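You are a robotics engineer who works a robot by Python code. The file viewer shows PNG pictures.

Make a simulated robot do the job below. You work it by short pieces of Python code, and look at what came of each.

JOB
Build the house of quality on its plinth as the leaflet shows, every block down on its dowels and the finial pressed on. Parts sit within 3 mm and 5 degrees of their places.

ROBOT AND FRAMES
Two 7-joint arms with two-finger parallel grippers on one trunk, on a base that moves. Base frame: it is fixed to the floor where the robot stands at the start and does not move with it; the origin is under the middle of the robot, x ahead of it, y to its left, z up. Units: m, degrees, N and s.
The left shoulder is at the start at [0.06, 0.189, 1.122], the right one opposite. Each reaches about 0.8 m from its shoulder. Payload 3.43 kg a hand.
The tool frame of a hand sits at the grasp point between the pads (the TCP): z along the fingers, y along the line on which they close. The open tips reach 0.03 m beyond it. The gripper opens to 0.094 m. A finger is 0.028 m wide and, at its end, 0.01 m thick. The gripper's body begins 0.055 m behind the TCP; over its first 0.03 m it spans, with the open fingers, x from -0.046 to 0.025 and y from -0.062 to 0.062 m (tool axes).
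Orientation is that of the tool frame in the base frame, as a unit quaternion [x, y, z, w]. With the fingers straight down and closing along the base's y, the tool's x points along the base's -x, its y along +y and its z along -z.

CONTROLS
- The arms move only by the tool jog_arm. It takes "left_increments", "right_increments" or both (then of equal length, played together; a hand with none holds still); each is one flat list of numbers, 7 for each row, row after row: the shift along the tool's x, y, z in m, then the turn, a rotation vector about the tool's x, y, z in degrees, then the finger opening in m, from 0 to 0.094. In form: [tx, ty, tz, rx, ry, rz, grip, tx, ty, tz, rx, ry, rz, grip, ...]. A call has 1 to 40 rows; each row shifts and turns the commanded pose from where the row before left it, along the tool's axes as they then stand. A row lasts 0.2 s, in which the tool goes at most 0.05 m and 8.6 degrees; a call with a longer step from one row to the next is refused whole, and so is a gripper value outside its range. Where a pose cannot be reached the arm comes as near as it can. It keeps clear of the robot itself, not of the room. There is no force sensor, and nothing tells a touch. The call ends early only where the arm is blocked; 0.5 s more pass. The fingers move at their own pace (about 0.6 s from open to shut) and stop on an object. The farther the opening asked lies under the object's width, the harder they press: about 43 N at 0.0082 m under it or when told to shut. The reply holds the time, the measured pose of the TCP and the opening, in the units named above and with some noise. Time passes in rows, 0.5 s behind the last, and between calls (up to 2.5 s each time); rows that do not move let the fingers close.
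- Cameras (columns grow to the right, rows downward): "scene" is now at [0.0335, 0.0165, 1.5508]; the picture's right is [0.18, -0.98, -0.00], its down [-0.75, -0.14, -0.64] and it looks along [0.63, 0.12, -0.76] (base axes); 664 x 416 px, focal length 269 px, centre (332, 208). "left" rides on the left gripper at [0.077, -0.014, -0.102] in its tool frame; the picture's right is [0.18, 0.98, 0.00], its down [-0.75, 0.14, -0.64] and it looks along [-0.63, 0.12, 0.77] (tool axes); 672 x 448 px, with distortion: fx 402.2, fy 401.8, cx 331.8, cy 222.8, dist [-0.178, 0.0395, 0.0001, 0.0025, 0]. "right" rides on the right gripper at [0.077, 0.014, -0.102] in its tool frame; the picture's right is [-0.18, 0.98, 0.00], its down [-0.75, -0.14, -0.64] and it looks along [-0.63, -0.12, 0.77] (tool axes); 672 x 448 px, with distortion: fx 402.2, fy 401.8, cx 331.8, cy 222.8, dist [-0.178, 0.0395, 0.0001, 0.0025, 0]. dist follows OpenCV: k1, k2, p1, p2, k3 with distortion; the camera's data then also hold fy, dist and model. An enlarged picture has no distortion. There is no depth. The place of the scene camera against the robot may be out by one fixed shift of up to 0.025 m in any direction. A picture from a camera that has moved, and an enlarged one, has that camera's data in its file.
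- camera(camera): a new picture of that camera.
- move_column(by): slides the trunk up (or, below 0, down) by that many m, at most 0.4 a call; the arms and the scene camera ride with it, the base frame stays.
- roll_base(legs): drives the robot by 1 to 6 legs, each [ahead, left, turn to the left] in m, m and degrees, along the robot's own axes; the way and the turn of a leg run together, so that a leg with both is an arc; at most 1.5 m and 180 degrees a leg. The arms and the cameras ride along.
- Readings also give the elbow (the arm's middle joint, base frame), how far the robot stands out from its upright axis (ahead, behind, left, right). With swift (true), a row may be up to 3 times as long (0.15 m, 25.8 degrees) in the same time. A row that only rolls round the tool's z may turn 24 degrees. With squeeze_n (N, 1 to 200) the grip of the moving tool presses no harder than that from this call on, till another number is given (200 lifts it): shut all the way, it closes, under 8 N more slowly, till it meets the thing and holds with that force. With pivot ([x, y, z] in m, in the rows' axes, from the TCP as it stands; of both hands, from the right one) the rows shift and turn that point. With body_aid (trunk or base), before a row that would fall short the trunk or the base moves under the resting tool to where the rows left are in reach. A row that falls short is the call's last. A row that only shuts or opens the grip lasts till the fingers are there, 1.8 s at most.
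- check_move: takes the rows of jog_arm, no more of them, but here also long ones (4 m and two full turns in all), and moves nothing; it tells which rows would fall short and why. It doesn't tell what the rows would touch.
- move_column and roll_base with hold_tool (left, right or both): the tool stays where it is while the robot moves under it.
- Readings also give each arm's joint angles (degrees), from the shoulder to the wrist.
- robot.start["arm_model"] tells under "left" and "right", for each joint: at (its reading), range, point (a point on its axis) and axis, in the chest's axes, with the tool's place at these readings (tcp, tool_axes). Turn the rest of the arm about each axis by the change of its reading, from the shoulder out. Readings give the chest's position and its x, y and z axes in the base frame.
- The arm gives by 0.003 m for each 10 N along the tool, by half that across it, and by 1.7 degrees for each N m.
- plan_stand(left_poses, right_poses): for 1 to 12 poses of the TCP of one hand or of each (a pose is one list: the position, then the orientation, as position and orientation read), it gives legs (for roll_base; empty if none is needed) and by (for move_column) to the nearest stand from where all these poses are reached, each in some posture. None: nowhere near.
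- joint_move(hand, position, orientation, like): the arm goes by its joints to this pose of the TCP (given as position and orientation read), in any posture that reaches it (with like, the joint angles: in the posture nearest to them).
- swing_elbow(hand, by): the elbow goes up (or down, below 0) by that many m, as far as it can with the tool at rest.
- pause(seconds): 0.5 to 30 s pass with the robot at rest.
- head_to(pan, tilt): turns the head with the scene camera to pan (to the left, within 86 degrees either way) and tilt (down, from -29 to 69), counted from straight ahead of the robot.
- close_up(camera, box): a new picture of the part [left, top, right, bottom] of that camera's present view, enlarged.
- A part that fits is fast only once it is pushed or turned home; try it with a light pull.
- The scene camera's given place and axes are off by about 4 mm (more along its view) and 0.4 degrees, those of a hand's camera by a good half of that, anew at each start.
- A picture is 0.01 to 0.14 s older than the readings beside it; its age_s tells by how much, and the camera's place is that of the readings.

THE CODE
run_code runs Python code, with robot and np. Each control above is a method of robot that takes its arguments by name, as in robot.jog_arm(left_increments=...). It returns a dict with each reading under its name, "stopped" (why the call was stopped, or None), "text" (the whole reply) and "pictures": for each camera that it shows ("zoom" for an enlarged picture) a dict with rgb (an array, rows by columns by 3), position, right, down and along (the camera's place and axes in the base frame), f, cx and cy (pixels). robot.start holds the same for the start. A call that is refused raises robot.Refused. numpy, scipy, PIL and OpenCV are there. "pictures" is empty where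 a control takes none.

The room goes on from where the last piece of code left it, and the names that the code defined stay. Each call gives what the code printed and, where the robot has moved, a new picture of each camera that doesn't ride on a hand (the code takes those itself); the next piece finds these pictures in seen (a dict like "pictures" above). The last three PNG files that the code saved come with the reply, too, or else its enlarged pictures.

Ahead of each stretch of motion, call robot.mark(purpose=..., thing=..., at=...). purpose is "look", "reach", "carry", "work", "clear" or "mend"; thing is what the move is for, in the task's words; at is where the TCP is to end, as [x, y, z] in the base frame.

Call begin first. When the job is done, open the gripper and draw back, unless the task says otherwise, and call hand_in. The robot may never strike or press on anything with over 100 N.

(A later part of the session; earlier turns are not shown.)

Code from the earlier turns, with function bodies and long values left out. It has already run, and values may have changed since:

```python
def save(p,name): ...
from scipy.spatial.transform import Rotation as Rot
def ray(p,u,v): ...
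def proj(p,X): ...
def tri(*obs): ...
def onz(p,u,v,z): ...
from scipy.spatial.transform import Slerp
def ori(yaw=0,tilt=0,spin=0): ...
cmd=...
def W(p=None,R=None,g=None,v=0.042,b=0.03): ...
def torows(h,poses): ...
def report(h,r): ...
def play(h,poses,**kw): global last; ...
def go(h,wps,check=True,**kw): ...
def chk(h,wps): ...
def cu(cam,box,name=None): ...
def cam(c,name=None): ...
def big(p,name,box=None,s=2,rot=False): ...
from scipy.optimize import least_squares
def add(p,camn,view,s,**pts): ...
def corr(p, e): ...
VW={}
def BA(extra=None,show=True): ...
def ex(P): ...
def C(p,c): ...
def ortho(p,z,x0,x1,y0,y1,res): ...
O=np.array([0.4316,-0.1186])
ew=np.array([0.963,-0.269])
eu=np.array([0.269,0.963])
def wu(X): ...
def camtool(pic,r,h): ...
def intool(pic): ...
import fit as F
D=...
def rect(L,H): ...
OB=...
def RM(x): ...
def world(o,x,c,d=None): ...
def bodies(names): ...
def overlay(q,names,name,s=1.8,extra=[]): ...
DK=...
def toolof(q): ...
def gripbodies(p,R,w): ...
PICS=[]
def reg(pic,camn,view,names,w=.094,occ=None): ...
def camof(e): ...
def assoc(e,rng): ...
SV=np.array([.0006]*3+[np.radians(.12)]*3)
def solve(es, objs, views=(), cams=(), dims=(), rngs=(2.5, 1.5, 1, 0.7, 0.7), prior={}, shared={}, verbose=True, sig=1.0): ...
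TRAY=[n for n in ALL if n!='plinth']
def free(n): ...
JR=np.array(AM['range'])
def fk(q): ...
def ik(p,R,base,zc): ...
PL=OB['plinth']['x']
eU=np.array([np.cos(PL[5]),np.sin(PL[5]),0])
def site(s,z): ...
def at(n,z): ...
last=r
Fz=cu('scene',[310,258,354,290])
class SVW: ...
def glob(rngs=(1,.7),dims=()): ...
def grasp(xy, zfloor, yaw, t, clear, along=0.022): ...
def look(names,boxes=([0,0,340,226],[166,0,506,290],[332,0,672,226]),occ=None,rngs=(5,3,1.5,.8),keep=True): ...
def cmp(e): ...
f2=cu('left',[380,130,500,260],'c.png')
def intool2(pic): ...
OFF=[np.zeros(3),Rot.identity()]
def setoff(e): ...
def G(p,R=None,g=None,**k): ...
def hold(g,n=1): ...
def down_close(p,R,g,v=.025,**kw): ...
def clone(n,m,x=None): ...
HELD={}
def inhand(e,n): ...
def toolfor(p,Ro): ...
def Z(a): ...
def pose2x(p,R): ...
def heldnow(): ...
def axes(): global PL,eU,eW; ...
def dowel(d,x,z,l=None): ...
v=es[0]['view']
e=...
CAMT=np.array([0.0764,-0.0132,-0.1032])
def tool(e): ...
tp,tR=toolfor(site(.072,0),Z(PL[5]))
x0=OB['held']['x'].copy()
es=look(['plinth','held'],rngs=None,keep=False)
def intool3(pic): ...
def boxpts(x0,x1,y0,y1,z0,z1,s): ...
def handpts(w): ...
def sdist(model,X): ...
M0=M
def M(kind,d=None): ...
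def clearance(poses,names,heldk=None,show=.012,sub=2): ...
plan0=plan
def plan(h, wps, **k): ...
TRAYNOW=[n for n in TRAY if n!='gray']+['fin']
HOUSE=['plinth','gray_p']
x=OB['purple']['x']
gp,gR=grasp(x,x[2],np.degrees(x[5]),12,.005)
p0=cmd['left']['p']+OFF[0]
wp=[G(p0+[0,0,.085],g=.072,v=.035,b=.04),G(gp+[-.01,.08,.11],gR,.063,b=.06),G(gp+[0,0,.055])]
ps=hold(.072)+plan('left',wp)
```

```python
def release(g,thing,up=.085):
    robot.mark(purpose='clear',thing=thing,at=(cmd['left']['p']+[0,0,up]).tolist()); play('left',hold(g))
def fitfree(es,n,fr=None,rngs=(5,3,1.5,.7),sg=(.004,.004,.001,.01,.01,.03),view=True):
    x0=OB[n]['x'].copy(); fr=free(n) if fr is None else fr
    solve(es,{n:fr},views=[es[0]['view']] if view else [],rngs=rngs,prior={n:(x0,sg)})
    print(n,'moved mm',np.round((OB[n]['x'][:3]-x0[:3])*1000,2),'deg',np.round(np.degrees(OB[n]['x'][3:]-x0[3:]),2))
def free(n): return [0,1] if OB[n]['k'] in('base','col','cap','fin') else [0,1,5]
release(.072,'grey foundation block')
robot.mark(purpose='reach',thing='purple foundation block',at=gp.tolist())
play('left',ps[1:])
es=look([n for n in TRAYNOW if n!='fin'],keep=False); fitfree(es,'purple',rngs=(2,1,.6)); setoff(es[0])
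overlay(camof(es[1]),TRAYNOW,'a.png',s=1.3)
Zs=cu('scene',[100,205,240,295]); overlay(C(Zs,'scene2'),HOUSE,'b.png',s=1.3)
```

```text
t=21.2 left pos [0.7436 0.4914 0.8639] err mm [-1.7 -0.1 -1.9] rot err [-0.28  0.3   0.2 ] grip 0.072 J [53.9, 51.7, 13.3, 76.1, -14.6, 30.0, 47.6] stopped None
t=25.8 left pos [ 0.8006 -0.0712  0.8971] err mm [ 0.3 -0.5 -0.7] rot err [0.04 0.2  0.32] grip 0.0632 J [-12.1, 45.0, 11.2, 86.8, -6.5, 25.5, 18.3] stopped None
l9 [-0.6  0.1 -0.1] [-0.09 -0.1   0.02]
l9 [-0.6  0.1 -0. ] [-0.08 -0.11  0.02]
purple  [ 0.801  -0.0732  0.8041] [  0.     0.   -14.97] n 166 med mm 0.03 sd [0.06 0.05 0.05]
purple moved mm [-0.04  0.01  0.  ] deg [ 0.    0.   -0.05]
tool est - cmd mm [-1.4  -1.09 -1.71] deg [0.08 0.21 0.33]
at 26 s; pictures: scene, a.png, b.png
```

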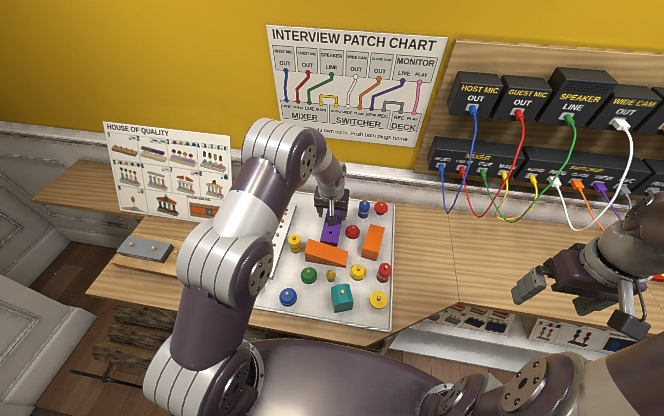

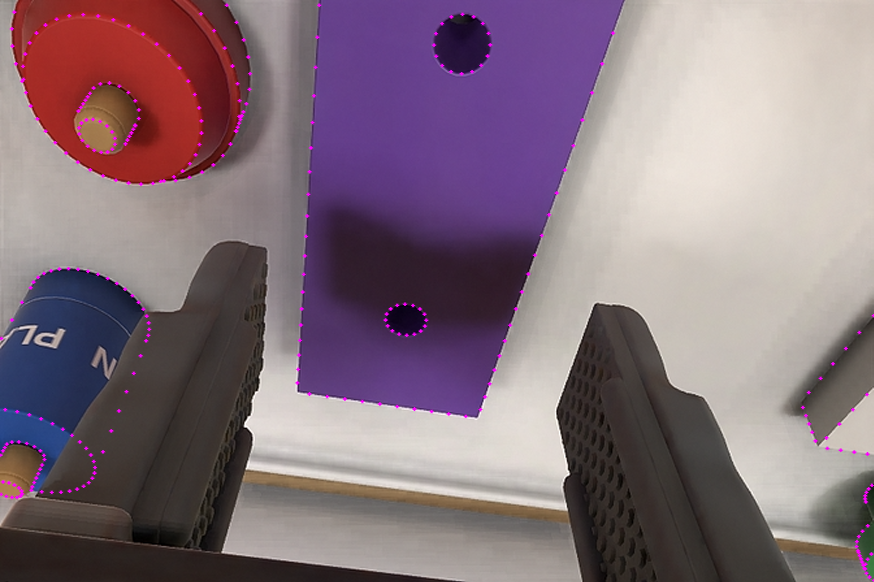

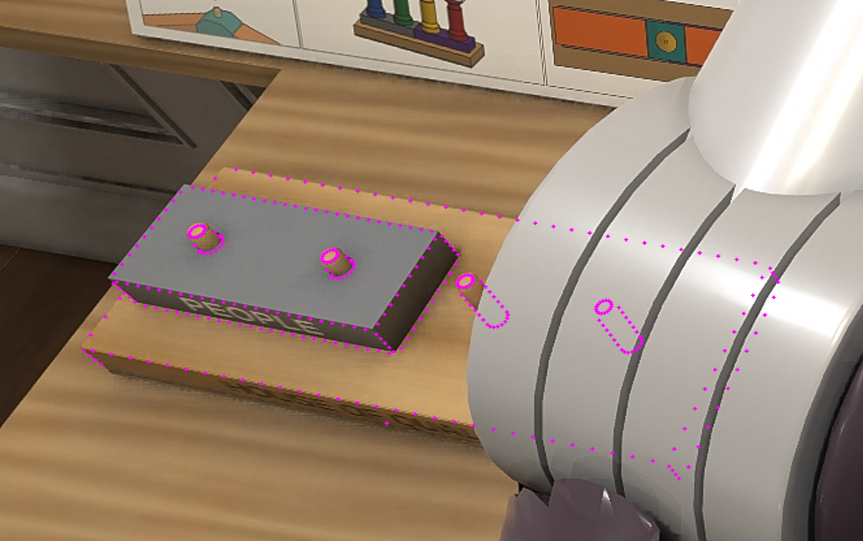

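```python
def grip(n,thing,yaw,t,clear,g,xy=None,along=.022,zf=None,**kw):
    x=OB[n]['x']; gp,gR=grasp(x if xy is None else xy,x[2] if zf is None else zf,yaw,t,clear,along)
    robot.mark(purpose='reach',thing=thing,at=gp.tolist()); down_close(gp,gR,g,**kw)
    TRAYNOW.remove(n); clone(n,'held'); HELD['name']=n
    es=look([m for m in TRAYNOW if m!='fin']+['held'],rngs=None,keep=False)
    fr=[0,1,2,3,4]+([5] if 5 in free(n) else [])
    fitfree(es,'held',fr,rngs=(3,2,1,.6),sg=(.002,.002,.0005,.005,.005,.02)); setoff(es[0]); inhand(es[0],'held')
    overlay(camof(es[1]),TRAYNOW+['held'],'a.png',s=1.3); return es
es=grip('purple','purple foundation block',np.degrees(OB['purple']['x'][5]),12,.005,.046)
```

```text
t=27.7 left pos [ 0.7983 -0.0718  0.843 ] err mm [ 0.3 -0.8 -0. ] rot err [-0.19  0.32  0.36] grip 0.0551 J [-12.1, 51.1, 13.6, 84.0, -7.2, 19.7, 19.3] stopped None
l10 [-1.2  0.1  1.7] [-0.01 -0.04 -0.  ]
held    [ 0.8012 -0.0734  0.804 ] [  0.02  -0.02 -14.98] n 98 med mm 0.04 sd [0.12 0.11 0.13 0.23 0.14 0.09]
held moved mm [ 0.13 -0.19 -0.09] deg [ 0.02 -0.02 -0.01]
tool est - cmd mm [-1.44 -1.1  -1.37] deg [-0.06  0.29  0.35]
in hand mm [ 3.14 -0.04 37.86] obj tilt deg [ 0.02 -0.02]
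at 28 s; pictures: scene, a.png
```

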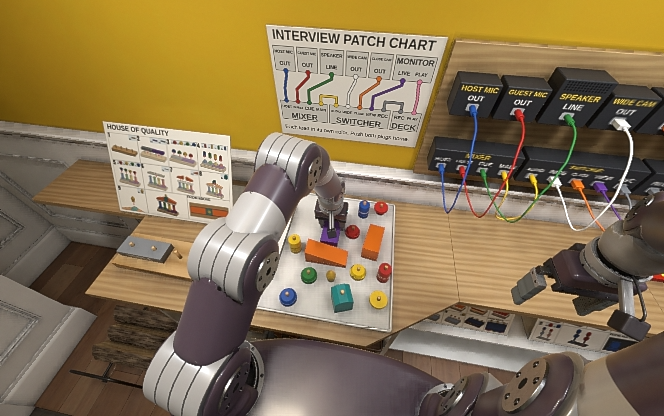

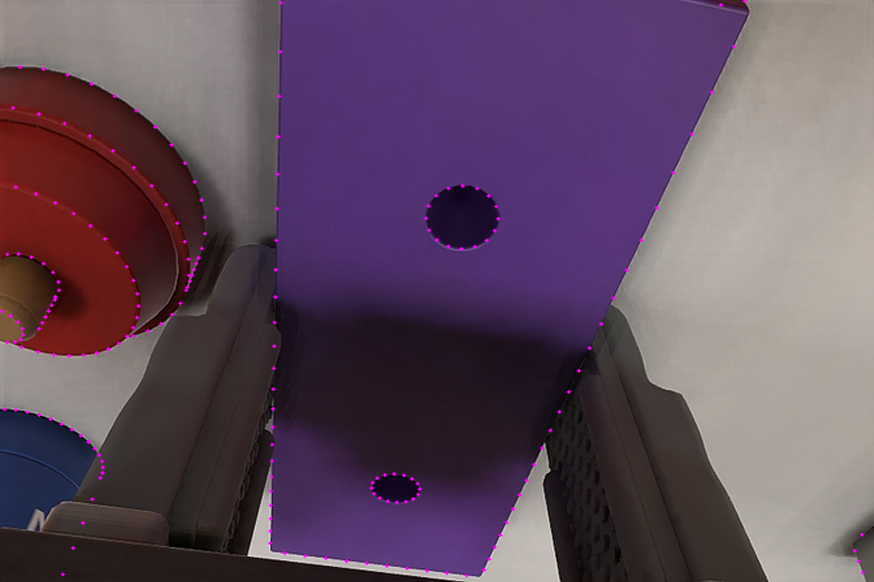

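```python
def carry(thing,target,Ro,offs,lift=.095,via=None,check=True,run=True):
    tp,tR=toolfor(target,Ro); p0=cmd['left']['p']+OFF[0]
    wp=[G(p0+[0,0,lift],v=.035,b=.04)]+([G(*via,b=.05)] if via else [])+[G(tp+offs,tR)]
    ps=plan('left',wp); b=clearance(ps[1:],TRAYNOW+HOUSE,OB['held']['k'])
    t=robot.check_move(left_increments=torows('left',ps))['text']; print(t)
    if not run: return
    assert t.startswith('every row') and min(d for d,k in b.values())>.002
    robot.mark(purpose='carry',thing=thing,at=tp.tolist()); play('left',ps)
def hlook(extra=(),boxes=None,rngs=(3,2,1,.6),target=None,sg=(.002,.002,.002,.02,.02,.02),names=None):
    OB['held']['x']=heldnow(); x0=OB['held']['x'].copy(); names=(names or HOUSE)+['held']
    es=look(names,rngs=None,keep=False,**({'boxes':boxes} if boxes else {})); v=es[0]['view']
    for b in extra: e=reg(cu('left',b),'left',v,names,w=last['left_gripper_width']); e['skip']=True; es.append(e)
    # start from the commanded pose, which is steadier than the reading
    fr=[0,1,2,3,4]+([5] if 5 in free('held') else [])
    p,R=tool(es[0]); OB['held']['x']=pose2x(p+R.apply(HELD['p']),R*HELD['R']); x0=OB['held']['x'].copy()
    solve(es,{'held':fr},views=[v],rngs=rngs,prior={'held':(x0,sg)})
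    old=HELD['p'].copy(); setoff(es[0]); inhand(es[0],'held'); print('slip mm',np.round((HELD['p']-old)*1000,2))
    if target is not None: d=OB['held']['x'][:3]-target; print('held - target (u,w,z) mm',np.round(np.array([d@eU,d@eW,d[2]])*1000,2))
    return es
tgt=site(-.072,0)
carry('purple foundation block',tgt,Z(PL[5]),-.03*eU+.075*eW+[0,0,.06])
es=hlook(target=tgt)
overlay(camof(es[2]),HOUSE+['held'],'a.png',s=1.5); H=cam('left','b.png')
```

```text
15 rows; near: {}
every row is in reach
t=31.8 left pos [0.7657 0.3019 0.9264] err mm [-1.1 -0.7 -0.8] rot err [-0.08  0.28  0.11] grip 0.0551 J [31.2, 31.8, 19.1, 94.2, -20.4, 29.9, 75.4] stopped None
l11 [-0.3  0.5 -0. ] [-0.16  0.02 -0.02]
held    [0.7666 0.3056 0.8887] [ 0.16 -0.   73.74] n 96 med mm 0.03 sd [0.18 0.26 0.3  0.2  0.41 0.12]
tool est - cmd mm [-1.6  -1.68 -0.69] deg [0.02 0.28 0.1 ]
in hand mm [ 3.11  0.02 37.93] obj tilt deg [ 0.16 -0.  ]
slip mm [-0.02  0.05  0.07]
held - target (u,w,z) mm [-30.51  74.96  60.61]
at 32 s; pictures: scene, a.png, b.png
```

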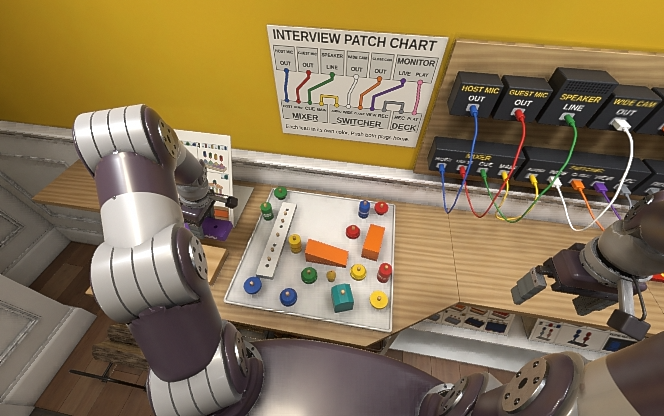

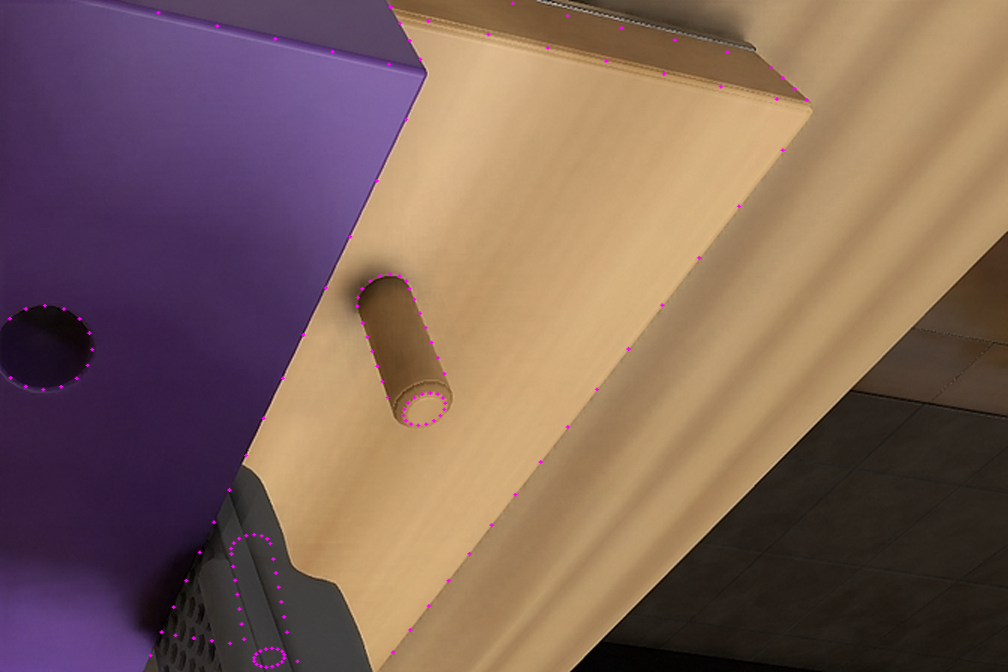

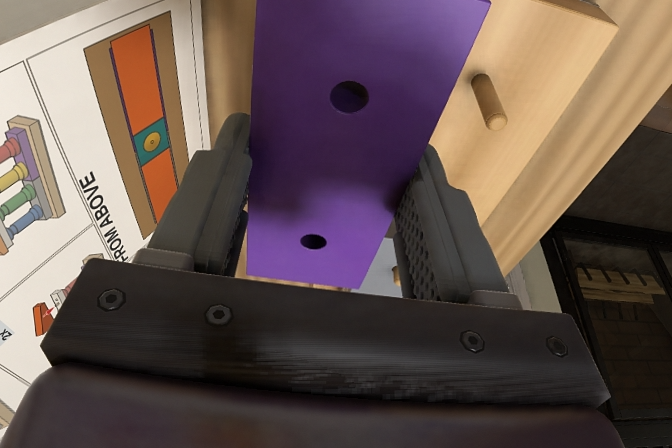

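```python
tp,tR=toolfor(tgt,Z(PL[5]))
go('left',[G(tp+[0,0,.056],tR,v=.03,b=.012),G(tp+[0,0,.040],v=.012,b=0),G(tp+[0,0,.029],v=.005)])
es=hlook(target=tgt); dz=OB['held']['x'][2]-tgt[2]
if abs(dz-.029)<.002:
    tp,tR=toolfor(tgt,Z(PL[5]))
    go('left',[G(tp+[0,0,.006],v=.011,b=0),G(tp+[0,0,-.0006],v=.005)])
    es=hlook(target=tgt)
overlay(camof(es[1]),HOUSE+['held'],'a.png',s=1.5)
```

```text
t=33.8 left pos [0.7032 0.3521 0.8948] err mm [ 0.  -0.6 -0.8] rot err [ 0.07  0.27 -0.06] grip 0.0551 J [41.5, 30.6, 21.5, 103.8, -29.1, 17.8, 75.3] stopped None
l12 [-0.1  0.1 -0.1] [-0.03  0.03 -0.04]
held    [0.7026 0.3562 0.8552] [ 0.03 -0.12 74.07] n 96 med mm 0.03 sd [0.25 0.6  0.2  0.21 0.42 0.12]
tool est - cmd mm [-2.12 -1.11 -2.54] deg [0.04 0.11 0.17]
in hand mm [ 3.11  0.03 37.96] obj tilt deg [ 0.03 -0.12]
slip mm [-0.    0.01  0.02]
held - target (u,w,z) mm [ 0.45 -0.57 27.14]
t=35.0 left pos [0.7022 0.3511 0.8676] err mm [-1.5 -1.1 -0.2] rot err [0.06 0.25 0.19] grip 0.0551 J [41.2, 33.1, 25.2, 100.6, -34.5, 15.6, 81.5] stopped None
l13 [ 0.3 -0.   1.3] [-0.01  0.12  0.02]
held    [0.7025 0.3551 0.8284] [ 0.12  0.43 74.25] n 81 med mm 0.04 sd [0.16 0.2  0.2  0.23 0.41 0.11]
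tool est - cmd mm [-2.36 -1.77 -1.61] deg [0.11 0.43 0.34]
in hand mm [ 3.08  0.11 37.99] obj tilt deg [0.12 0.43]
slip mm [-0.03  0.08  0.03]
held - target (u,w,z) mm [-0.64 -0.28  0.31]
at 35 s; pictures: scene, a.png
```

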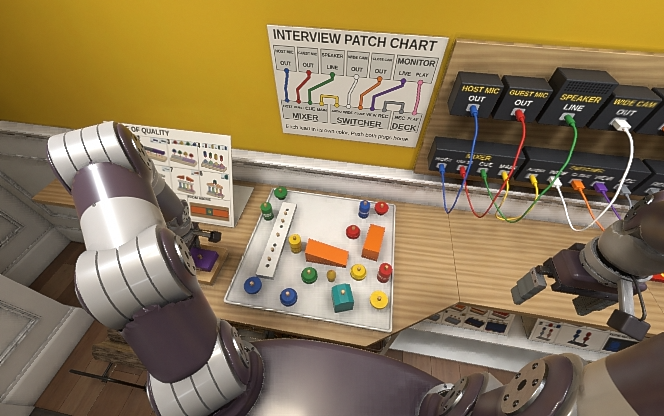

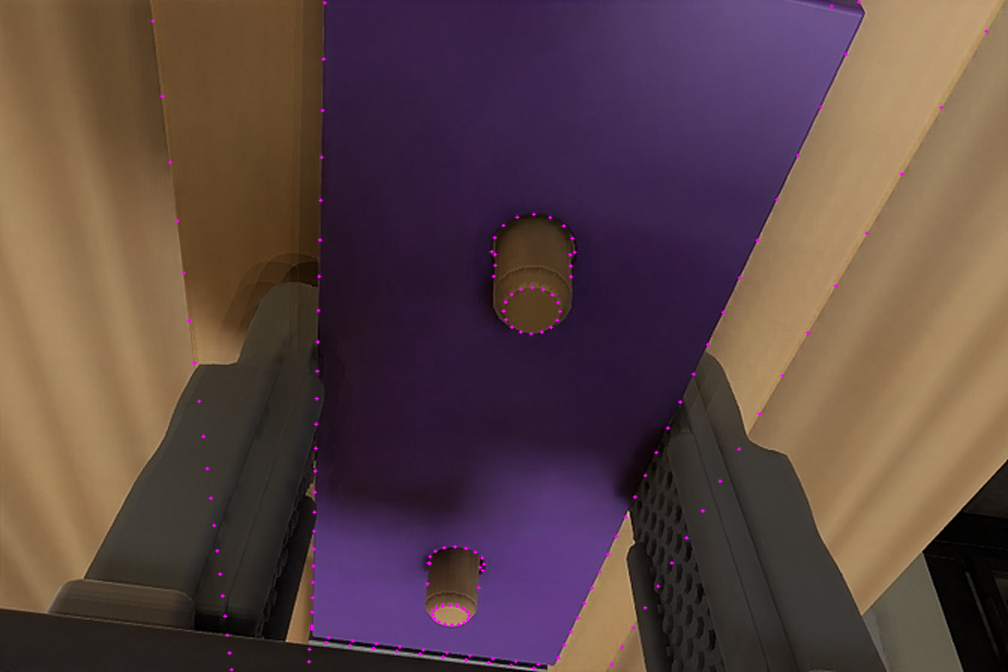

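```python
SH=np.array([0.248,-0.0147])+Rot.from_euler('z',-15.55,degrees=True).apply([.0593,.189,0])[:2]
def az(p): p=np.asarray(p); return np.degrees(np.arctan2(p[...,1]-SH[1],p[...,0]-SH[0]))
def Zd(a): return Rot.from_rotvec(np.radians(np.asarray(a))[...,None]*np.array([0,0,1.]))
def plan(h,wps,acc=0.016,wmax=7.8,polar=True):
    c=cmd[h]; P=[c['p']];RR=[c['R']];Gs=[c['g']];V=[];B=[]
    for w in wps:
        P.append(P[-1] if w['p'] is None else w['p']); RR.append(RR[-1] if w['R'] is None else w['R']); Gs.append(Gs[-1] if w['g'] is None else w['g']); V.append(w['v']);B.append(w['b'])
    n=len(wps); N=200; s=np.linspace(0,n,n*N+1); P=np.array(P)
    lin=lambda s:np.stack([np.interp(s,np.arange(n+1),P[:,k]) for k in range(3)],-1)
    X=lin(s); L=np.linalg.norm(np.diff(P,axis=0),axis=1)
    for i in range(1,n):
        b=min(B[i-1],0.49*L[i-1],0.49*L[i])
        if b<1e-4: continue
        s0=i-b/L[i-1]; s1=i+b/L[i]; A=lin(np.array([s0]))[0]; Cc=lin(np.array([s1]))[0]
        m=(s>=s0)&(s<=s1); t=np.where(s[m]<i,0.5*(s[m]-s0)/(i-s0),0.5+0.5*(s[m]-i)/(s1-i))[:,None]
        X[m]=(1-t)**2*A+2*t*(1-t)*P[i]+t*t*Cc
    k=1. if polar else 0.
    Rs=Zd(k*az(X))*Slerp(np.arange(n+1),Zd(-k*az(P))*Rot.concatenate(RR))(s); sl=Slerp(s,Rs)
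    dl=np.linalg.norm(np.diff(X,axis=0),axis=1); da=np.degrees((Rs[:-1].inv()*Rs[1:]).magnitude())
    d=np.maximum(np.maximum(dl,da*0.042/wmax),1e-9)
    vl=np.repeat(V,N); vl=np.where(dl>1e-9,np.minimum(vl*d/np.maximum(dl,1e-12),0.042),0.042)
    vv=np.minimum(np.r_[vl[0],vl],np.r_[vl,vl[-1]]); vv[0]=vv[-1]=min(0.004,vl[-1],vl[0])
    for i in range(len(d)): vv[i+1]=min(vv[i+1],np.sqrt(vv[i]**2+2*acc*d[i]))
    for i in range(len(d)-1,-1,-1): vv[i]=min(vv[i],np.sqrt(vv[i+1]**2+2*acc*d[i]))
    T=np.r_[0,np.cumsum(d/(0.5*(vv[1:]+vv[:-1])))]
    k=max(1,int(np.ceil(T[-1]))); ss=np.interp(np.arange(1,k+1)*T[-1]/k,T,s); ss[-1]=n
    return [(np.array([np.interp(q,s,X[:,j]) for j in range(3)]),sl(q),Gs[int(np.clip(np.ceil(q-0.2),1,n))]) for q in ss]
def joints(ps):
    q=np.array(last['left_joint angles'],float); Rb=Zd(-15.55).as_matrix(); out=[]
    for p,R,g in ps:
        pl=Rb.T@(p-[.248,-.0147,1.1215]); Rl=Rb.T@R.as_matrix(); q0=np.clip(q,JR[:,0]+.01,JR[:,1]-.01)
        def f(q):
            a,B=fk(q); return np.r_[(a-pl)*1000,Rot.from_matrix(B@Rl.T).as_rotvec(degrees=True)*3,0.01*(q-q0)]
        q=least_squares(f,q0,bounds=(JR[:,0],JR[:,1])).x; out.append(q)
    print(np.round(out).astype(int)[:,[0,3,4,5,6]].T)
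def placed(name,z):
    x=OB['held']['x']; clone('held',name,np.r_[x[:2],z,0,0,x[5]]); HOUSE.append(name)
placed('purple_p',PL[2])
def toplan(n,yaw,t,clear,g,gopen,up=.07,hov=.05,mid=None,xy=None,along=.022):
    x=OB[n]['x']; gp,gR=grasp(x if xy is None else xy,x[2],yaw,t,clear,along); p0=cmd['left']['p']+OFF[0]
    wp=[G(p0+[0,0,.035],g=gopen,v=.03,b=0),G(p0+[0,0,up+.02],Zd(az(p0)-az(gp))*gR if mid=='turn' else None,b=.04)]
    if isinstance(mid,list): wp+=mid
    wp+=[G(gp+[0,0,hov],gR,g)]
    ps=plan('left',wp); clearance(ps+[(gp-OFF[0],ps[-1][1],g)],TRAYNOW+HOUSE); print(robot.check_move(left_increments=torows('left',ps))['text']); return ps,gp
ps,gp=toplan('bbase',az(OB['bbase']['x'][:2]),8,.0025,.064,.072,mid='turn'); joints(ps)
```

```text
18 rows; near: {'finger-bbase': (8.0, 17), 'finger-purple_p': (7.9, 0)}
every row is in reach
[[ 41  41  42  43  43  44  45  45  41  37  31  25  18  10   3  -2  -4]
 [102 104 106 107 108 109 109 110 117 123 127 131 136 138 139 139 139]
 [-32 -27 -23 -17 -12  -7  -2   1   1   1   2   4  -4  -1  -1  -1   0]
 [ 16  19  19  19  20  21  22  23  18  13   8   3  -2  -6  -9 -11 -11]
 [ 79  73  61  48  34  21   9  -1  -2  -2  -3  -5   3   0   0   0  -1]]
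at 35 s; pictures: scene
```

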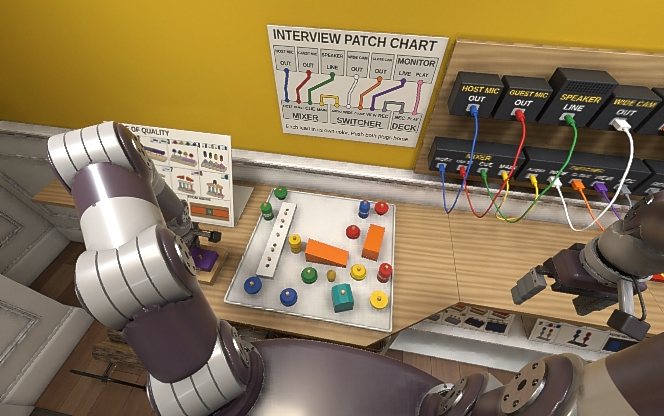

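```python
def toplan(n,yaw,t,clear,g,gopen,up=.09,rise=.035,hov=.05,frac=.25,turn=False,xy=None,along=.022,mid=[]):
    x=OB[n]['x']; gp,gR=grasp(x if xy is None else xy,x[2],yaw,t,clear,along); p0=cmd['left']['p']+OFF[0]; R_=OFF[1]*cmd['left']['R']
    p1=np.r_[p0[:2]+frac*(gp-p0)[:2],p0[2]+up]; Ra=Zd(az(p1)-az(p0))*R_; Rb=Zd(az(p1)-az(gp))*gR
    wp=[G(p0+[0,0,rise],g=gopen,v=.03,b=.015),G(p1,Slerp([0,1],Rot.concatenate([Ra,Rb]))(1. if turn else frac),b=.06)]+mid+[G(gp+[0,0,hov],gR,g)]
    ps=plan('left',wp); b=clearance(ps+[(gp-OFF[0],ps[-1][1],g)],TRAYNOW+HOUSE); t=robot.check_move(left_increments=torows('left',ps))['text']; print(t)
    return ps,gp,(t.startswith('every row') and min(d for d,k in b.values())>.002)
def reach(n,thing,prev,ps,gp,gopen):
    release(gopen,prev); robot.mark(purpose='reach',thing=thing,at=gp.tolist()); play('left',ps)
    es=look([m for m in TRAYNOW if m!='fin' or n=='fin'],keep=False,rngs=None); fitfree(es,n,rngs=(4,2,1,.6)); setoff(es[0])
    overlay(camof(es[1]),TRAYNOW,'a.png',s=1.3); return es
ps,gp,ok=toplan('bbase',az(OB['bbase']['x'][:2]),8,.0025,.064,.072,turn=True,frac=.35); joints(ps)
if ok: es=reach('bbase','blue base','purple foundation block',ps,gp,.072)
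```

```text
17 rows; near: {'finger-bbase': (8.0, 16), 'finger-purple_p': (7.9, 0)}
every row is in reach
[[ 41  41  40  40  39  38  37  36  35  31  25  18  10   3  -2  -4]
 [102 105 108 112 116 119 122 125 127 131 135 133 136 136 136 136]
 [-32 -28 -26 -23 -20 -16 -11  -5   0   2   3   7  -2  -1  -1  -1]
 [ 16  18  17  16  14  14  13  13  12  10   5   1  -4  -7  -9 -10]
 [ 79  74  66  57  47  36  25  13   2  -2  -3  -8   1   0   0  -1]]
t=35.5 left pos [0.702  0.3521 0.8675] err mm [-1.7 -0.1 -0.3] rot err [0.08 0.41 0.21] grip 0.0723 J [41.2, 33.2, 25.2, 100.5, -34.5, 15.6, 81.4] stopped None
t=39.3 left pos [0.5698 0.0736 0.8899] err mm [-1.6 -0.3  0.1] rot err [0.12 0.15 0.08] grip 0.0643 J [-4.5, -6.9, 56.6, 122.1, 23.4, 0.0, -24.0] stopped None
l14 [-0.4 -0.2  0.9] [-0.08 -0.07  0.03]
bbase   [0.572  0.071  0.8041] [0. 0. 0.] n 283 med mm 0.08 sd [0.05 0.06]
bbase moved mm [0.06 0.   0.  ] deg [0. 0. 0.]
tool est - cmd mm [-4.24 -1.1  -1.05] deg [0.11 0.06 0.14]
at 39 s; pictures: scene, a.png
```

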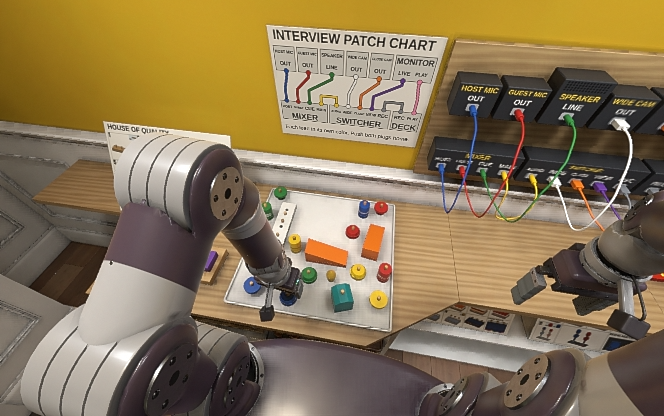

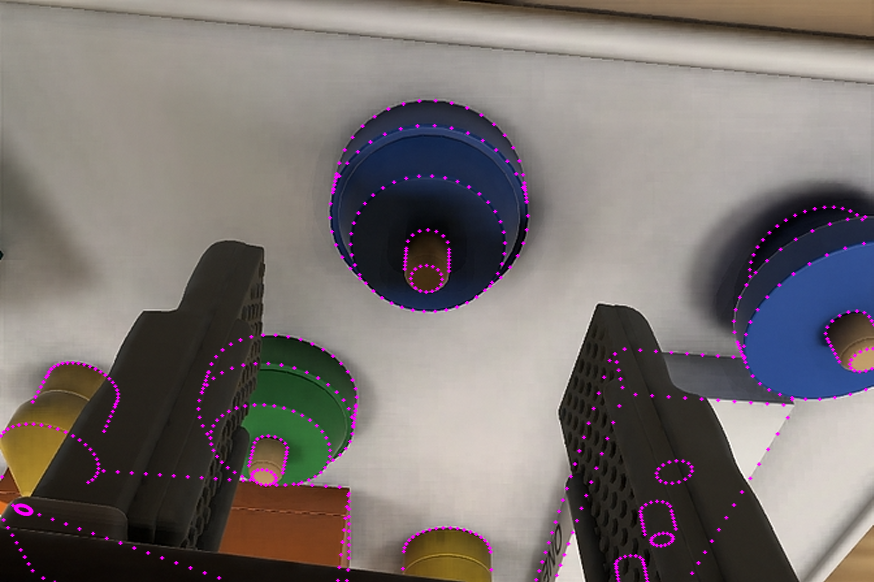

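```python
es=grip('bbase','blue base',az(OB['bbase']['x'][:2]),8,.002,.038,along=.025)
z=cu('left',[220,60,450,240],'b.png')
```

```text
t=41.1 left pos [0.5716 0.0723 0.8398] err mm [-1.4 -1.1  1. ] rot err [0.2  0.23 0.01] grip 0.0465 J [-4.3, -11.0, 78.7, 104.2, 23.2, 0.4, -23.9] stopped None
l15 [-0.3 -0.9  0.5] [0.03 0.01 0.01]
held    [0.5722 0.0707 0.8041] [-0.   -0.01  0.  ] n 217 med mm 0.05 sd [0.13 0.11 0.14 0.14 0.16]
held moved mm [ 0.24 -0.32 -0.  ] deg [-0.   -0.01  0.  ]
tool est - cmd mm [-3.29 -1.63 -0.47] deg [ 0.17  0.32 -0.01]
in hand mm [ 1.88 -0.02 34.29] obj tilt deg [-0.   -0.01]
at 41 s; pictures: scene, a.png, b.png
```

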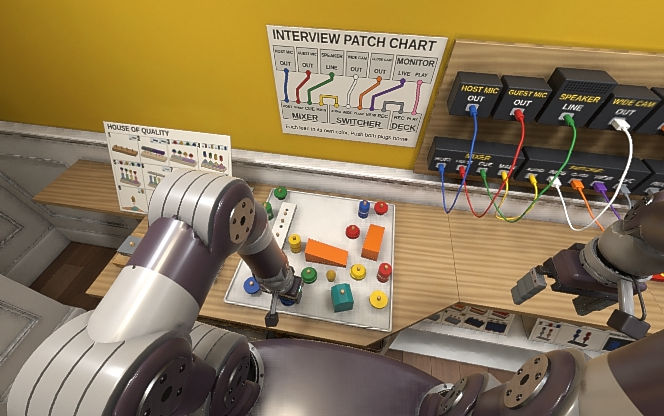

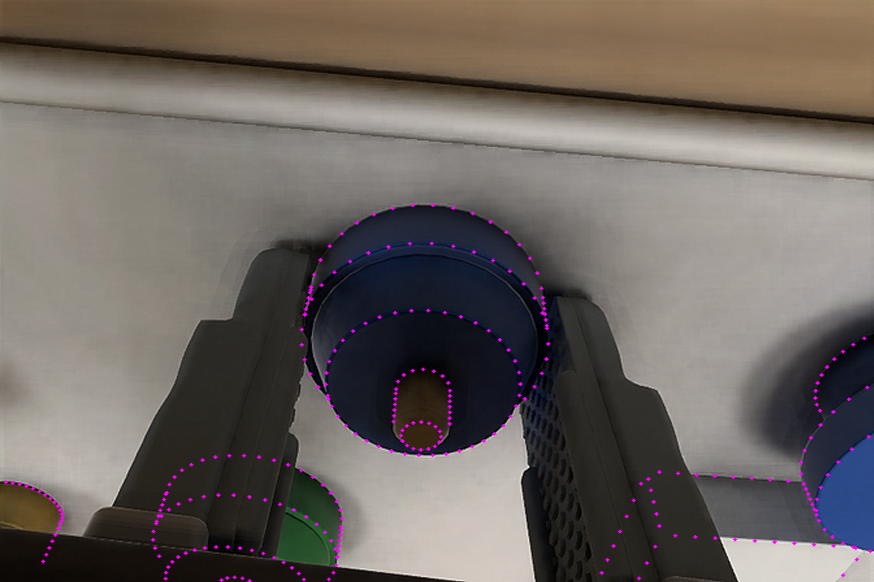

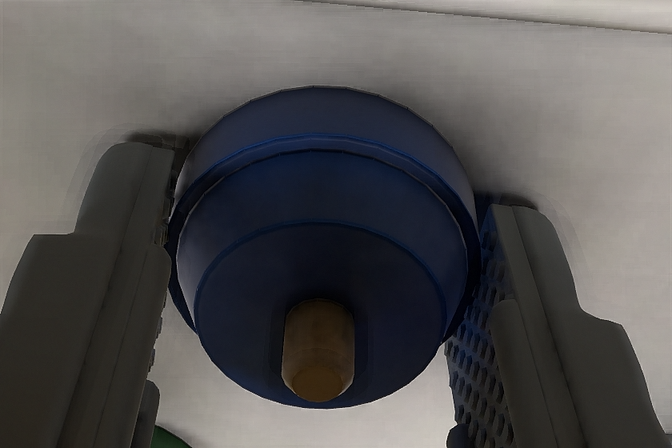

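```python
def Rround(yaw):
    # turn of the held round part that gives the hand this heading, with the part level
    R=HELD['R'].inv(); h=-R.apply([1,0,0]); return Zd(yaw-np.degrees(np.arctan2(h[1],h[0])))
def carry2(thing,target,Ro,hov=.02,top=.05,lift=.07,run=True):
    tp,tR=toolfor(target,Ro); p0=cmd['left']['p']+OFF[0]; R_=OFF[1]*cmd['left']['R']
    wp=[G(p0+[0,0,lift],v=.035,b=.035),G(tp+[0,0,top],tR,b=.03),G(tp+[0,0,hov],v=.02)]
    ps=plan('left',wp); b=clearance(ps[1:],TRAYNOW+HOUSE,OB['held']['k'])
    t=robot.check_move(left_increments=torows('left',ps))['text']; print(t)
    if not run: joints(ps); return
    assert t.startswith('every row') and min(d for d,k in b.values())>.002
    robot.mark(purpose='carry',thing=thing,at=tp.tolist()); play('left',ps)
SITE=dict(b=.108,g=.036,y=-.036,r=-.108)
tgt=site(.108,.024); Ro=Rround(az(tgt[:2]))
carry2('blue base',tgt,Ro,lift=.08)
es=hlook(target=tgt,extra=[[220,60,450,240]])
overlay(camof(es[1]),HOUSE+['held'],'a.png',s=1.5); H=cam('left','b.png')
```

```text
17 rows; near: {}
every row is in reach
t=45.2 left pos [0.7508 0.5288 0.905 ] err mm [-3.1  0.4 -1.8] rot err [-0.04  0.31  0.11] grip 0.0465 J [59.4, 57.7, 2.1, 70.2, 0.5, 42.3, -0.6] stopped None
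l16 [ 0.8 -0.6  0.4] [0.   0.08 0.02]
held    [0.75   0.5289 0.8692] [-0.68  0.18 64.05] n 328 med mm 0.04 sd [0.18 0.57 0.2  0.17 0.14]
tool est - cmd mm [-5.72 -0.92 -3.44] deg [-0.07  0.24 -0.02]
in hand mm [ 2.21 -0.1  34.16] obj tilt deg [-0.68  0.18]
slip mm [ 0.33 -0.08 -0.13]
held - target (u,w,z) mm [-0.44 -2.55 17.12]
at 45 s; pictures: scene, a.png, b.png
```

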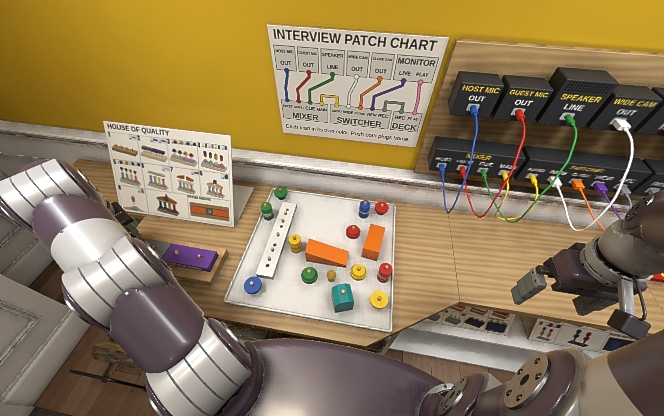

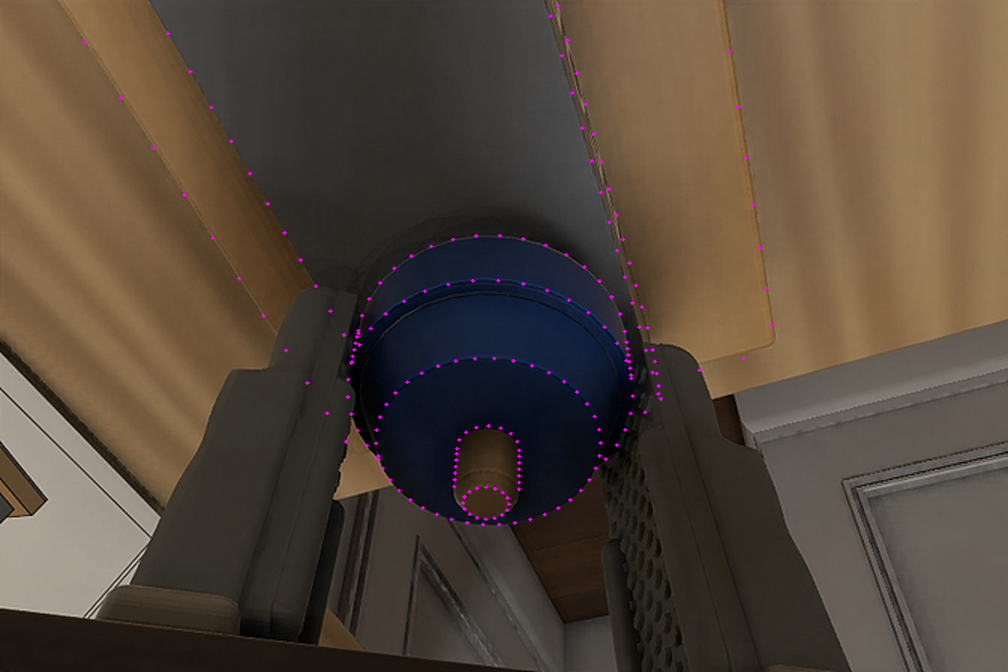

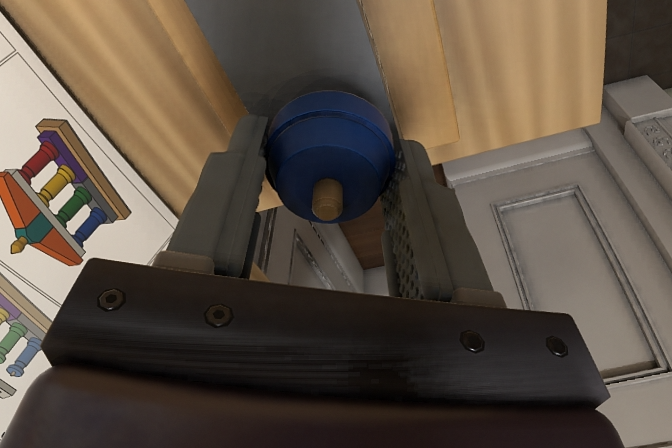

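```python
s=open('/workdir/fit.py').read()
s=s.replace("[a[0],hw,a[1]],10))","[a[0],hw,a[1]],int(hw*2/0.003)))").replace("s[3][i] if len(s)>3 else 12","s[3][i]*2 if len(s)>3 else 12")
open('/workdir/fit.py','w').write(s); import importlib; importlib.reload(F)
v=es[0]['view']
e=reg(cu('left',[390,100,490,170]),'left',v,HOUSE+['held'],w=.0465); e['skip']=True; es.append(e)
e=reg(cu('left',[240,170,330,230]),'left',v,HOUSE+['held'],w=.0465); e['skip']=True; es.append(e)
overlay(camof(es[-2]),HOUSE+['held'],'a.png',s=1.3); overlay(camof(es[-1]),HOUSE+['held'],'b.png',s=1.3)
Zs=cu('scene',[150,225,240,290]); overlay(C(Zs,'scene2'),HOUSE,'c.png',s=1.5)
```

```text
Traceback (most recent call last):
  File "code40", line 4, in <module>
    open('/workdir/fit.py','w').write(s); import importlib; importlib.reload(F)
                                                            ~~~~~~~~~~~~~~~~^^^
ImportError: module fit not in sys.modules
at 45 s; pictures: none, as the robot has not moved
```

```python
exec(open('/workdir/fit.py').read(),F.__dict__)
v=es[0]['view']
e=reg(cu('left',[390,100,490,170]),'left',v,HOUSE+['held'],w=.0465); e['skip']=True; es.append(e)
e=reg(cu('left',[240,170,330,230]),'left',v,HOUSE+['held'],w=.0465); e['skip']=True; es.append(e)
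overlay(camof(es[-2]),HOUSE+['held'],'a.png',s=1.3); overlay(camof(es[-1]),HOUSE+['held'],'b.png',s=1.3)
Zs=cu('scene',[150,225,240,290]); overlay(C(Zs,'scene2'),HOUSE,'c.png',s=1.5)
```

```text
at 45 s; pictures: a.png, b.png, c.png
```

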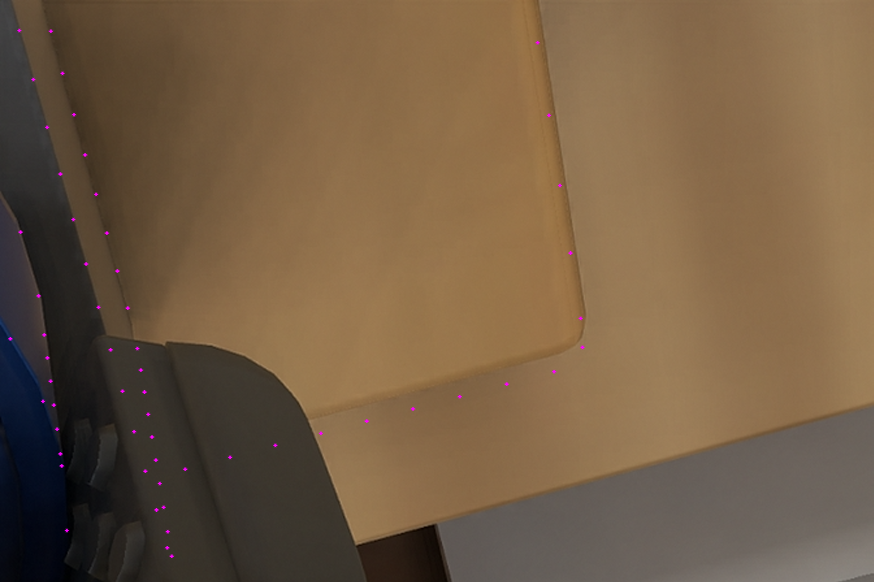

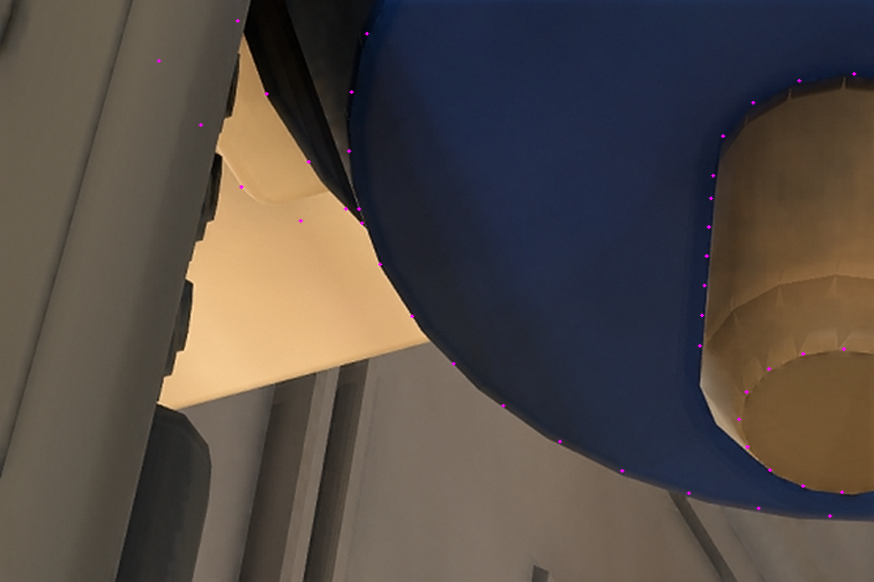

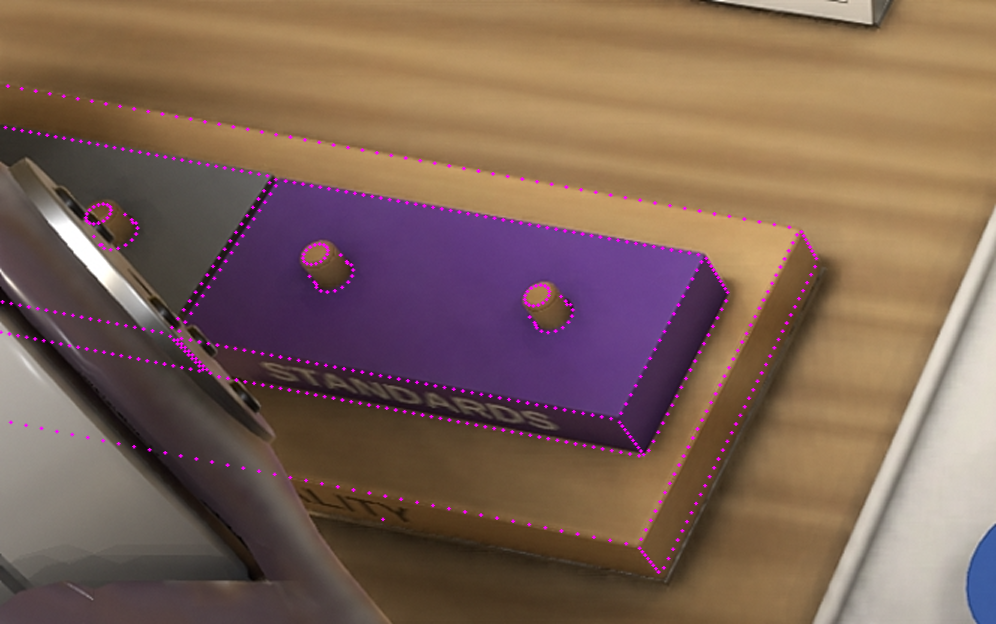

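```python
s=open('/workdir/fit.py').read()
s=s.replace("""        else:
            _,po,hw=s[:3]""","""        elif s[0]=='r':
            _,L,Wd,r=s
            for nv,h,l in(((1,0),L,Wd),((-1,0),L,Wd),((0,1),Wd,L),((0,-1),Wd,L)):
                nv=np.array([nv[0],nv[1],0.]); tv=np.array([-nv[1],nv[0],0.]); a=nv*(h-r)+[0,0,-r]; cn=(c-a)@nv; cz=c[2]-a[2]
                m=(nv*cz+np.array([0,0,-cn]))/np.hypot(cn,cz) if cn<0 else (nv*0.7+np.array([0,0,0.7])-5*nv)
                k=40 if l<0.1 else 80; t=np.linspace(-1,1,k)*(l-0.003)
                P.append(a+r*m+t[:,None]*tv); T.append(np.tile(tv,(k,1)))
        elif s[0]=='p' and len(s)>3 and s[3] is None: pass
        else:
            _,po,hw=s[:3]""")
open('/workdir/fit.py','w').write(s); exec(s,F.__dict__)
M1=M; D.update(pr=.0015,pL=.155,pW=.055)
def M(kind,d=None):
    d=d or D; q=d['pitch']
    if kind=='plinth':
        L=d['pL'];b=.0012
        return [('r',L,d['pW'],d['pr']),('p',[(-L,-d['pH']),(L,-d['pH']),(L,-.002),(L-.002,0),(-L+.002,0),(-L,-.002)],d['pW']-.001,None)]+sum([dowel(d,x*q,0,d['pd']) for x in(-1.5,-.5,.5,1.5)],[])
    return M1(kind,d)
DK['plinth']=['pL','pW','pitch','dr','pd','dc','pr']
# add the views in which the dowels were seen
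for e in PICS:
    if e['view'] in('l8','l11','l13'):
        e['skip']=False; e['names']=['plinth']; e['occ']=['plinth','occ_'+e['view']]+(['gray_p'] if e['view']!='l8' else [])
        if 'occ_'+e['view'] not in OB:
            p,R=tool(e); hp=np.array([3.79,-.16,37.03] if e['view']=='l8' else [3.1,0.03,37.95])/1000
            OB['occ_'+e['view']]=dict(k='found',x=np.r_[p+R.apply(hp),0,0,PL[5]])
A=glob(rngs=(1,.7,.5),dims=['pr']); axes()
for a in A:
    if a['n']=='plinth' and a['e']['cam']=='left':
        q=camof(a['e']); P=world(OB['plinth'],PL,q['position'])[0][a['i']]; r=((proj(q,P)-a['uv'])*a['nr']).sum(1)/a['pxmm']
        print(a['e']['view'],[(int(k.sum()),round(float(np.median(r[k])),2)) if k.any() else None for k in [(a['i']>=lo)&(a['i']<hi) for lo,hi in((0,40),(40,80),(80,160),(160,240))]])
```

```text
scene [ 9.  11.8 -5.6] [-0.41  0.37 -0.3 ] sd [0.74 1.08 1.14 0.02 0.04 0.04]
scene2 [12.1  7.4 -2.2] [-0.52  0.32 -0.3 ] sd [0.55 1.14 1.14 0.02 0.04 0.05]
left [ 1.3 -0.1 -1.7] [0.21 0.01 0.26] sd [0.36 1.19 0.93 0.05 0.06 0.06]
l0 [-0.4  0.7 -0.5] [ 0.08 -0.02  0.02]
l1 [0.2 0.  0. ] [ 0.01 -0.04  0.07]
l11 [-0.1  0.5 -0.1] [-0.09  0.03 -0.07]
l13 [ 0.4 -0.   0.7] [-0.    0.04  0.02]
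l2 [ 0.7 -0.2 -0.2] [0.06 0.02 0.05]
l3 [-0.5 -0.4  0.4] [ 0.05  0.01 -0.03]
l6 [ 0.  -0.1 -0.6] [-0.05 -0.1  -0.03]
l8 [-0.1 -0.4 -0. ] [0.02 0.05 0.06]
{'pr': 1.51}
bbase   [0.5723 0.0708 0.8041] [0. 0. 0.] n 717 med mm 0.1 sd [0.45 0.36]
bcap    [0.6072 0.1684 0.8041] [0. 0. 0.] n 631 med mm 0.11 sd [0.4  0.36]
bcol    [ 0.8495 -0.1861  0.8041] [0. 0. 0.] n 261 med mm 0.1 sd [0.65 0.47]
beam    [0.7723 0.1055 0.8041] [  0.     0.   -14.67] n 2887 med mm 0.11 sd [0.43 0.41 0.06]
gbase   [0.6322 0.0111 0.8041] [0. 0. 0.] n 749 med mm 0.12 sd [0.49 0.37]
gcap    [0.9556 0.1024 0.8041] [0. 0. 0.] n 420 med mm 0.13 sd [0.44 0.54]
gcol    [0.8679 0.1444 0.8041] [0. 0. 0.] n 402 med mm 0.16 sd [0.41 0.47]
gray    [0.8598 0.0004 0.8041] [  0.     0.   -14.96] n 1739 med mm 0.11 sd [0.5  0.47 0.06]
key     [ 0.5472 -0.0757  0.8041] [  0.     0.   -84.31] n 918 med mm 0.1 sd [0.56 0.36 0.09]
purple  [ 0.8015 -0.0736  0.8041] [  0.     0.   -14.94] n 1483 med mm 0.12 sd [0.55 0.43 0.06]
rbase   [ 0.774  -0.1381  0.8041] [0. 0. 0.] n 570 med mm 0.13 sd [0.61 0.42]
rcap    [ 0.8554 -0.248   0.8041] [0. 0. 0.] n 259 med mm 0.12 sd [0.71 0.47]
rcol    [ 0.611  -0.2051  0.8041] [0. 0. 0.] n 298 med mm 0.07 sd [0.66 0.37]
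wA      [0.7068 0.0133 0.8041] [   0.      0.   -105.14] n 1126 med mm 0.08 sd [0.49 0.39 0.07]
wB      [ 0.6736 -0.1743  0.8041] [  0.     0.   -23.49] n 829 med mm 0.07 sd [0.64 0.38 0.07]
ybase   [ 0.6299 -0.134   0.8041] [0. 0. 0.] n 410 med mm 0.1 sd [0.6  0.37]
ycap    [ 0.5367 -0.1741  0.8041] [0. 0. 0.] n 364 med mm 0.08 sd [0.64 0.37]
ycol    [0.7307 0.049  0.8041] [0. 0. 0.] n 577 med mm 0.1 sd [0.47 0.4 ]
plinth  [0.7233 0.4245 0.8287] [ 0.   0.  73.9] n 1340 med mm 0.09 sd [0.36 0.38 1.48 0.06]
l0 [None, (1, -0.13), (3, 0.03), None]
l1 [(40, 0.05), (4, 0.2), (2, -0.08), (75, 0.0)]
l6 [(5, 0.09), None, None, (35, 0.05)]
l6 [(5, 0.09), None, None, (16, 0.08)]
l6 [None, None, None, None]
l6 [(5, -0.02), None, None, (15, -0.06)]
l8 [None, None, None, (15, 0.0)]
l8 [(2, 0.13), None, (19, 0.0), (13, -0.0)]
l8 [None, None, (21, 0.01), None]
l11 [None, (1, -0.04), (22, 0.02), None]
l11 [None, (1, 0.04), (37, -0.0), None]
l13 [None, None, None, (16, -0.01)]
l13 [None, None, (19, -0.0), (14, 0.01)]
l13 [None, None, (21, -0.0), None]
at 45 s; pictures: none, as the robot has not moved
```

```python
OB['gray_p']['x']=np.r_[site(.072,0)+.0002*eW,0,0,PL[5]]; OB['purple_p']['x']=np.r_[site(-.0725,0)-.0002*eW,0,0,PL[5]]
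SV[:3]=.0009
tgt=site(.108,.024)
def refit(es,objs={},rngs=(2,1,.6),target=None,sg=(.002,.002,.002,.02,.02,.02)):
    fr=[0,1,2,3,4]+([5] if 5 in free('held') else [])
    pr={'held':(OB['held']['x'].copy(),sg)}; pr.update({n:(OB[n]['x'].copy(),[.0005,.0005,.0003,.003,.003,.005]) for n in objs})
    A=solve(es,{'held':fr,**objs},views=[es[0]['view']],rngs=rngs,prior=pr); setoff(es[0]); inhand(es[0],'held')
    if target is not None: d=OB['held']['x'][:3]-target; print('held - target (u,w,z) mm',np.round(np.array([d@eU,d@eW,d[2]])*1000,2))
    return A
A=refit(es,target=tgt)
overlay(camof(es[-2]),HOUSE+['held'],'a.png',s=1.3); overlay(camof(es[1]),HOUSE+['held'],'b.png',s=1.5)
```

```text
l16 [0.9 0.7 0.2] [0.06 0.04 0.15]
held    [0.7508 0.5295 0.8702] [-0.65  0.23 64.05] n 357 med mm 0.04 sd [0.1  0.22 0.15 0.16 0.13]
tool est - cmd mm [-4.95 -0.31 -2.52] deg [-0.07  0.33 -0.13]
in hand mm [ 2.14 -0.08 34.07] obj tilt deg [-0.65  0.23]
held - target (u,w,z) mm [ 0.51 -2.72 17.57]
at 45 s; pictures: a.png, b.png
```

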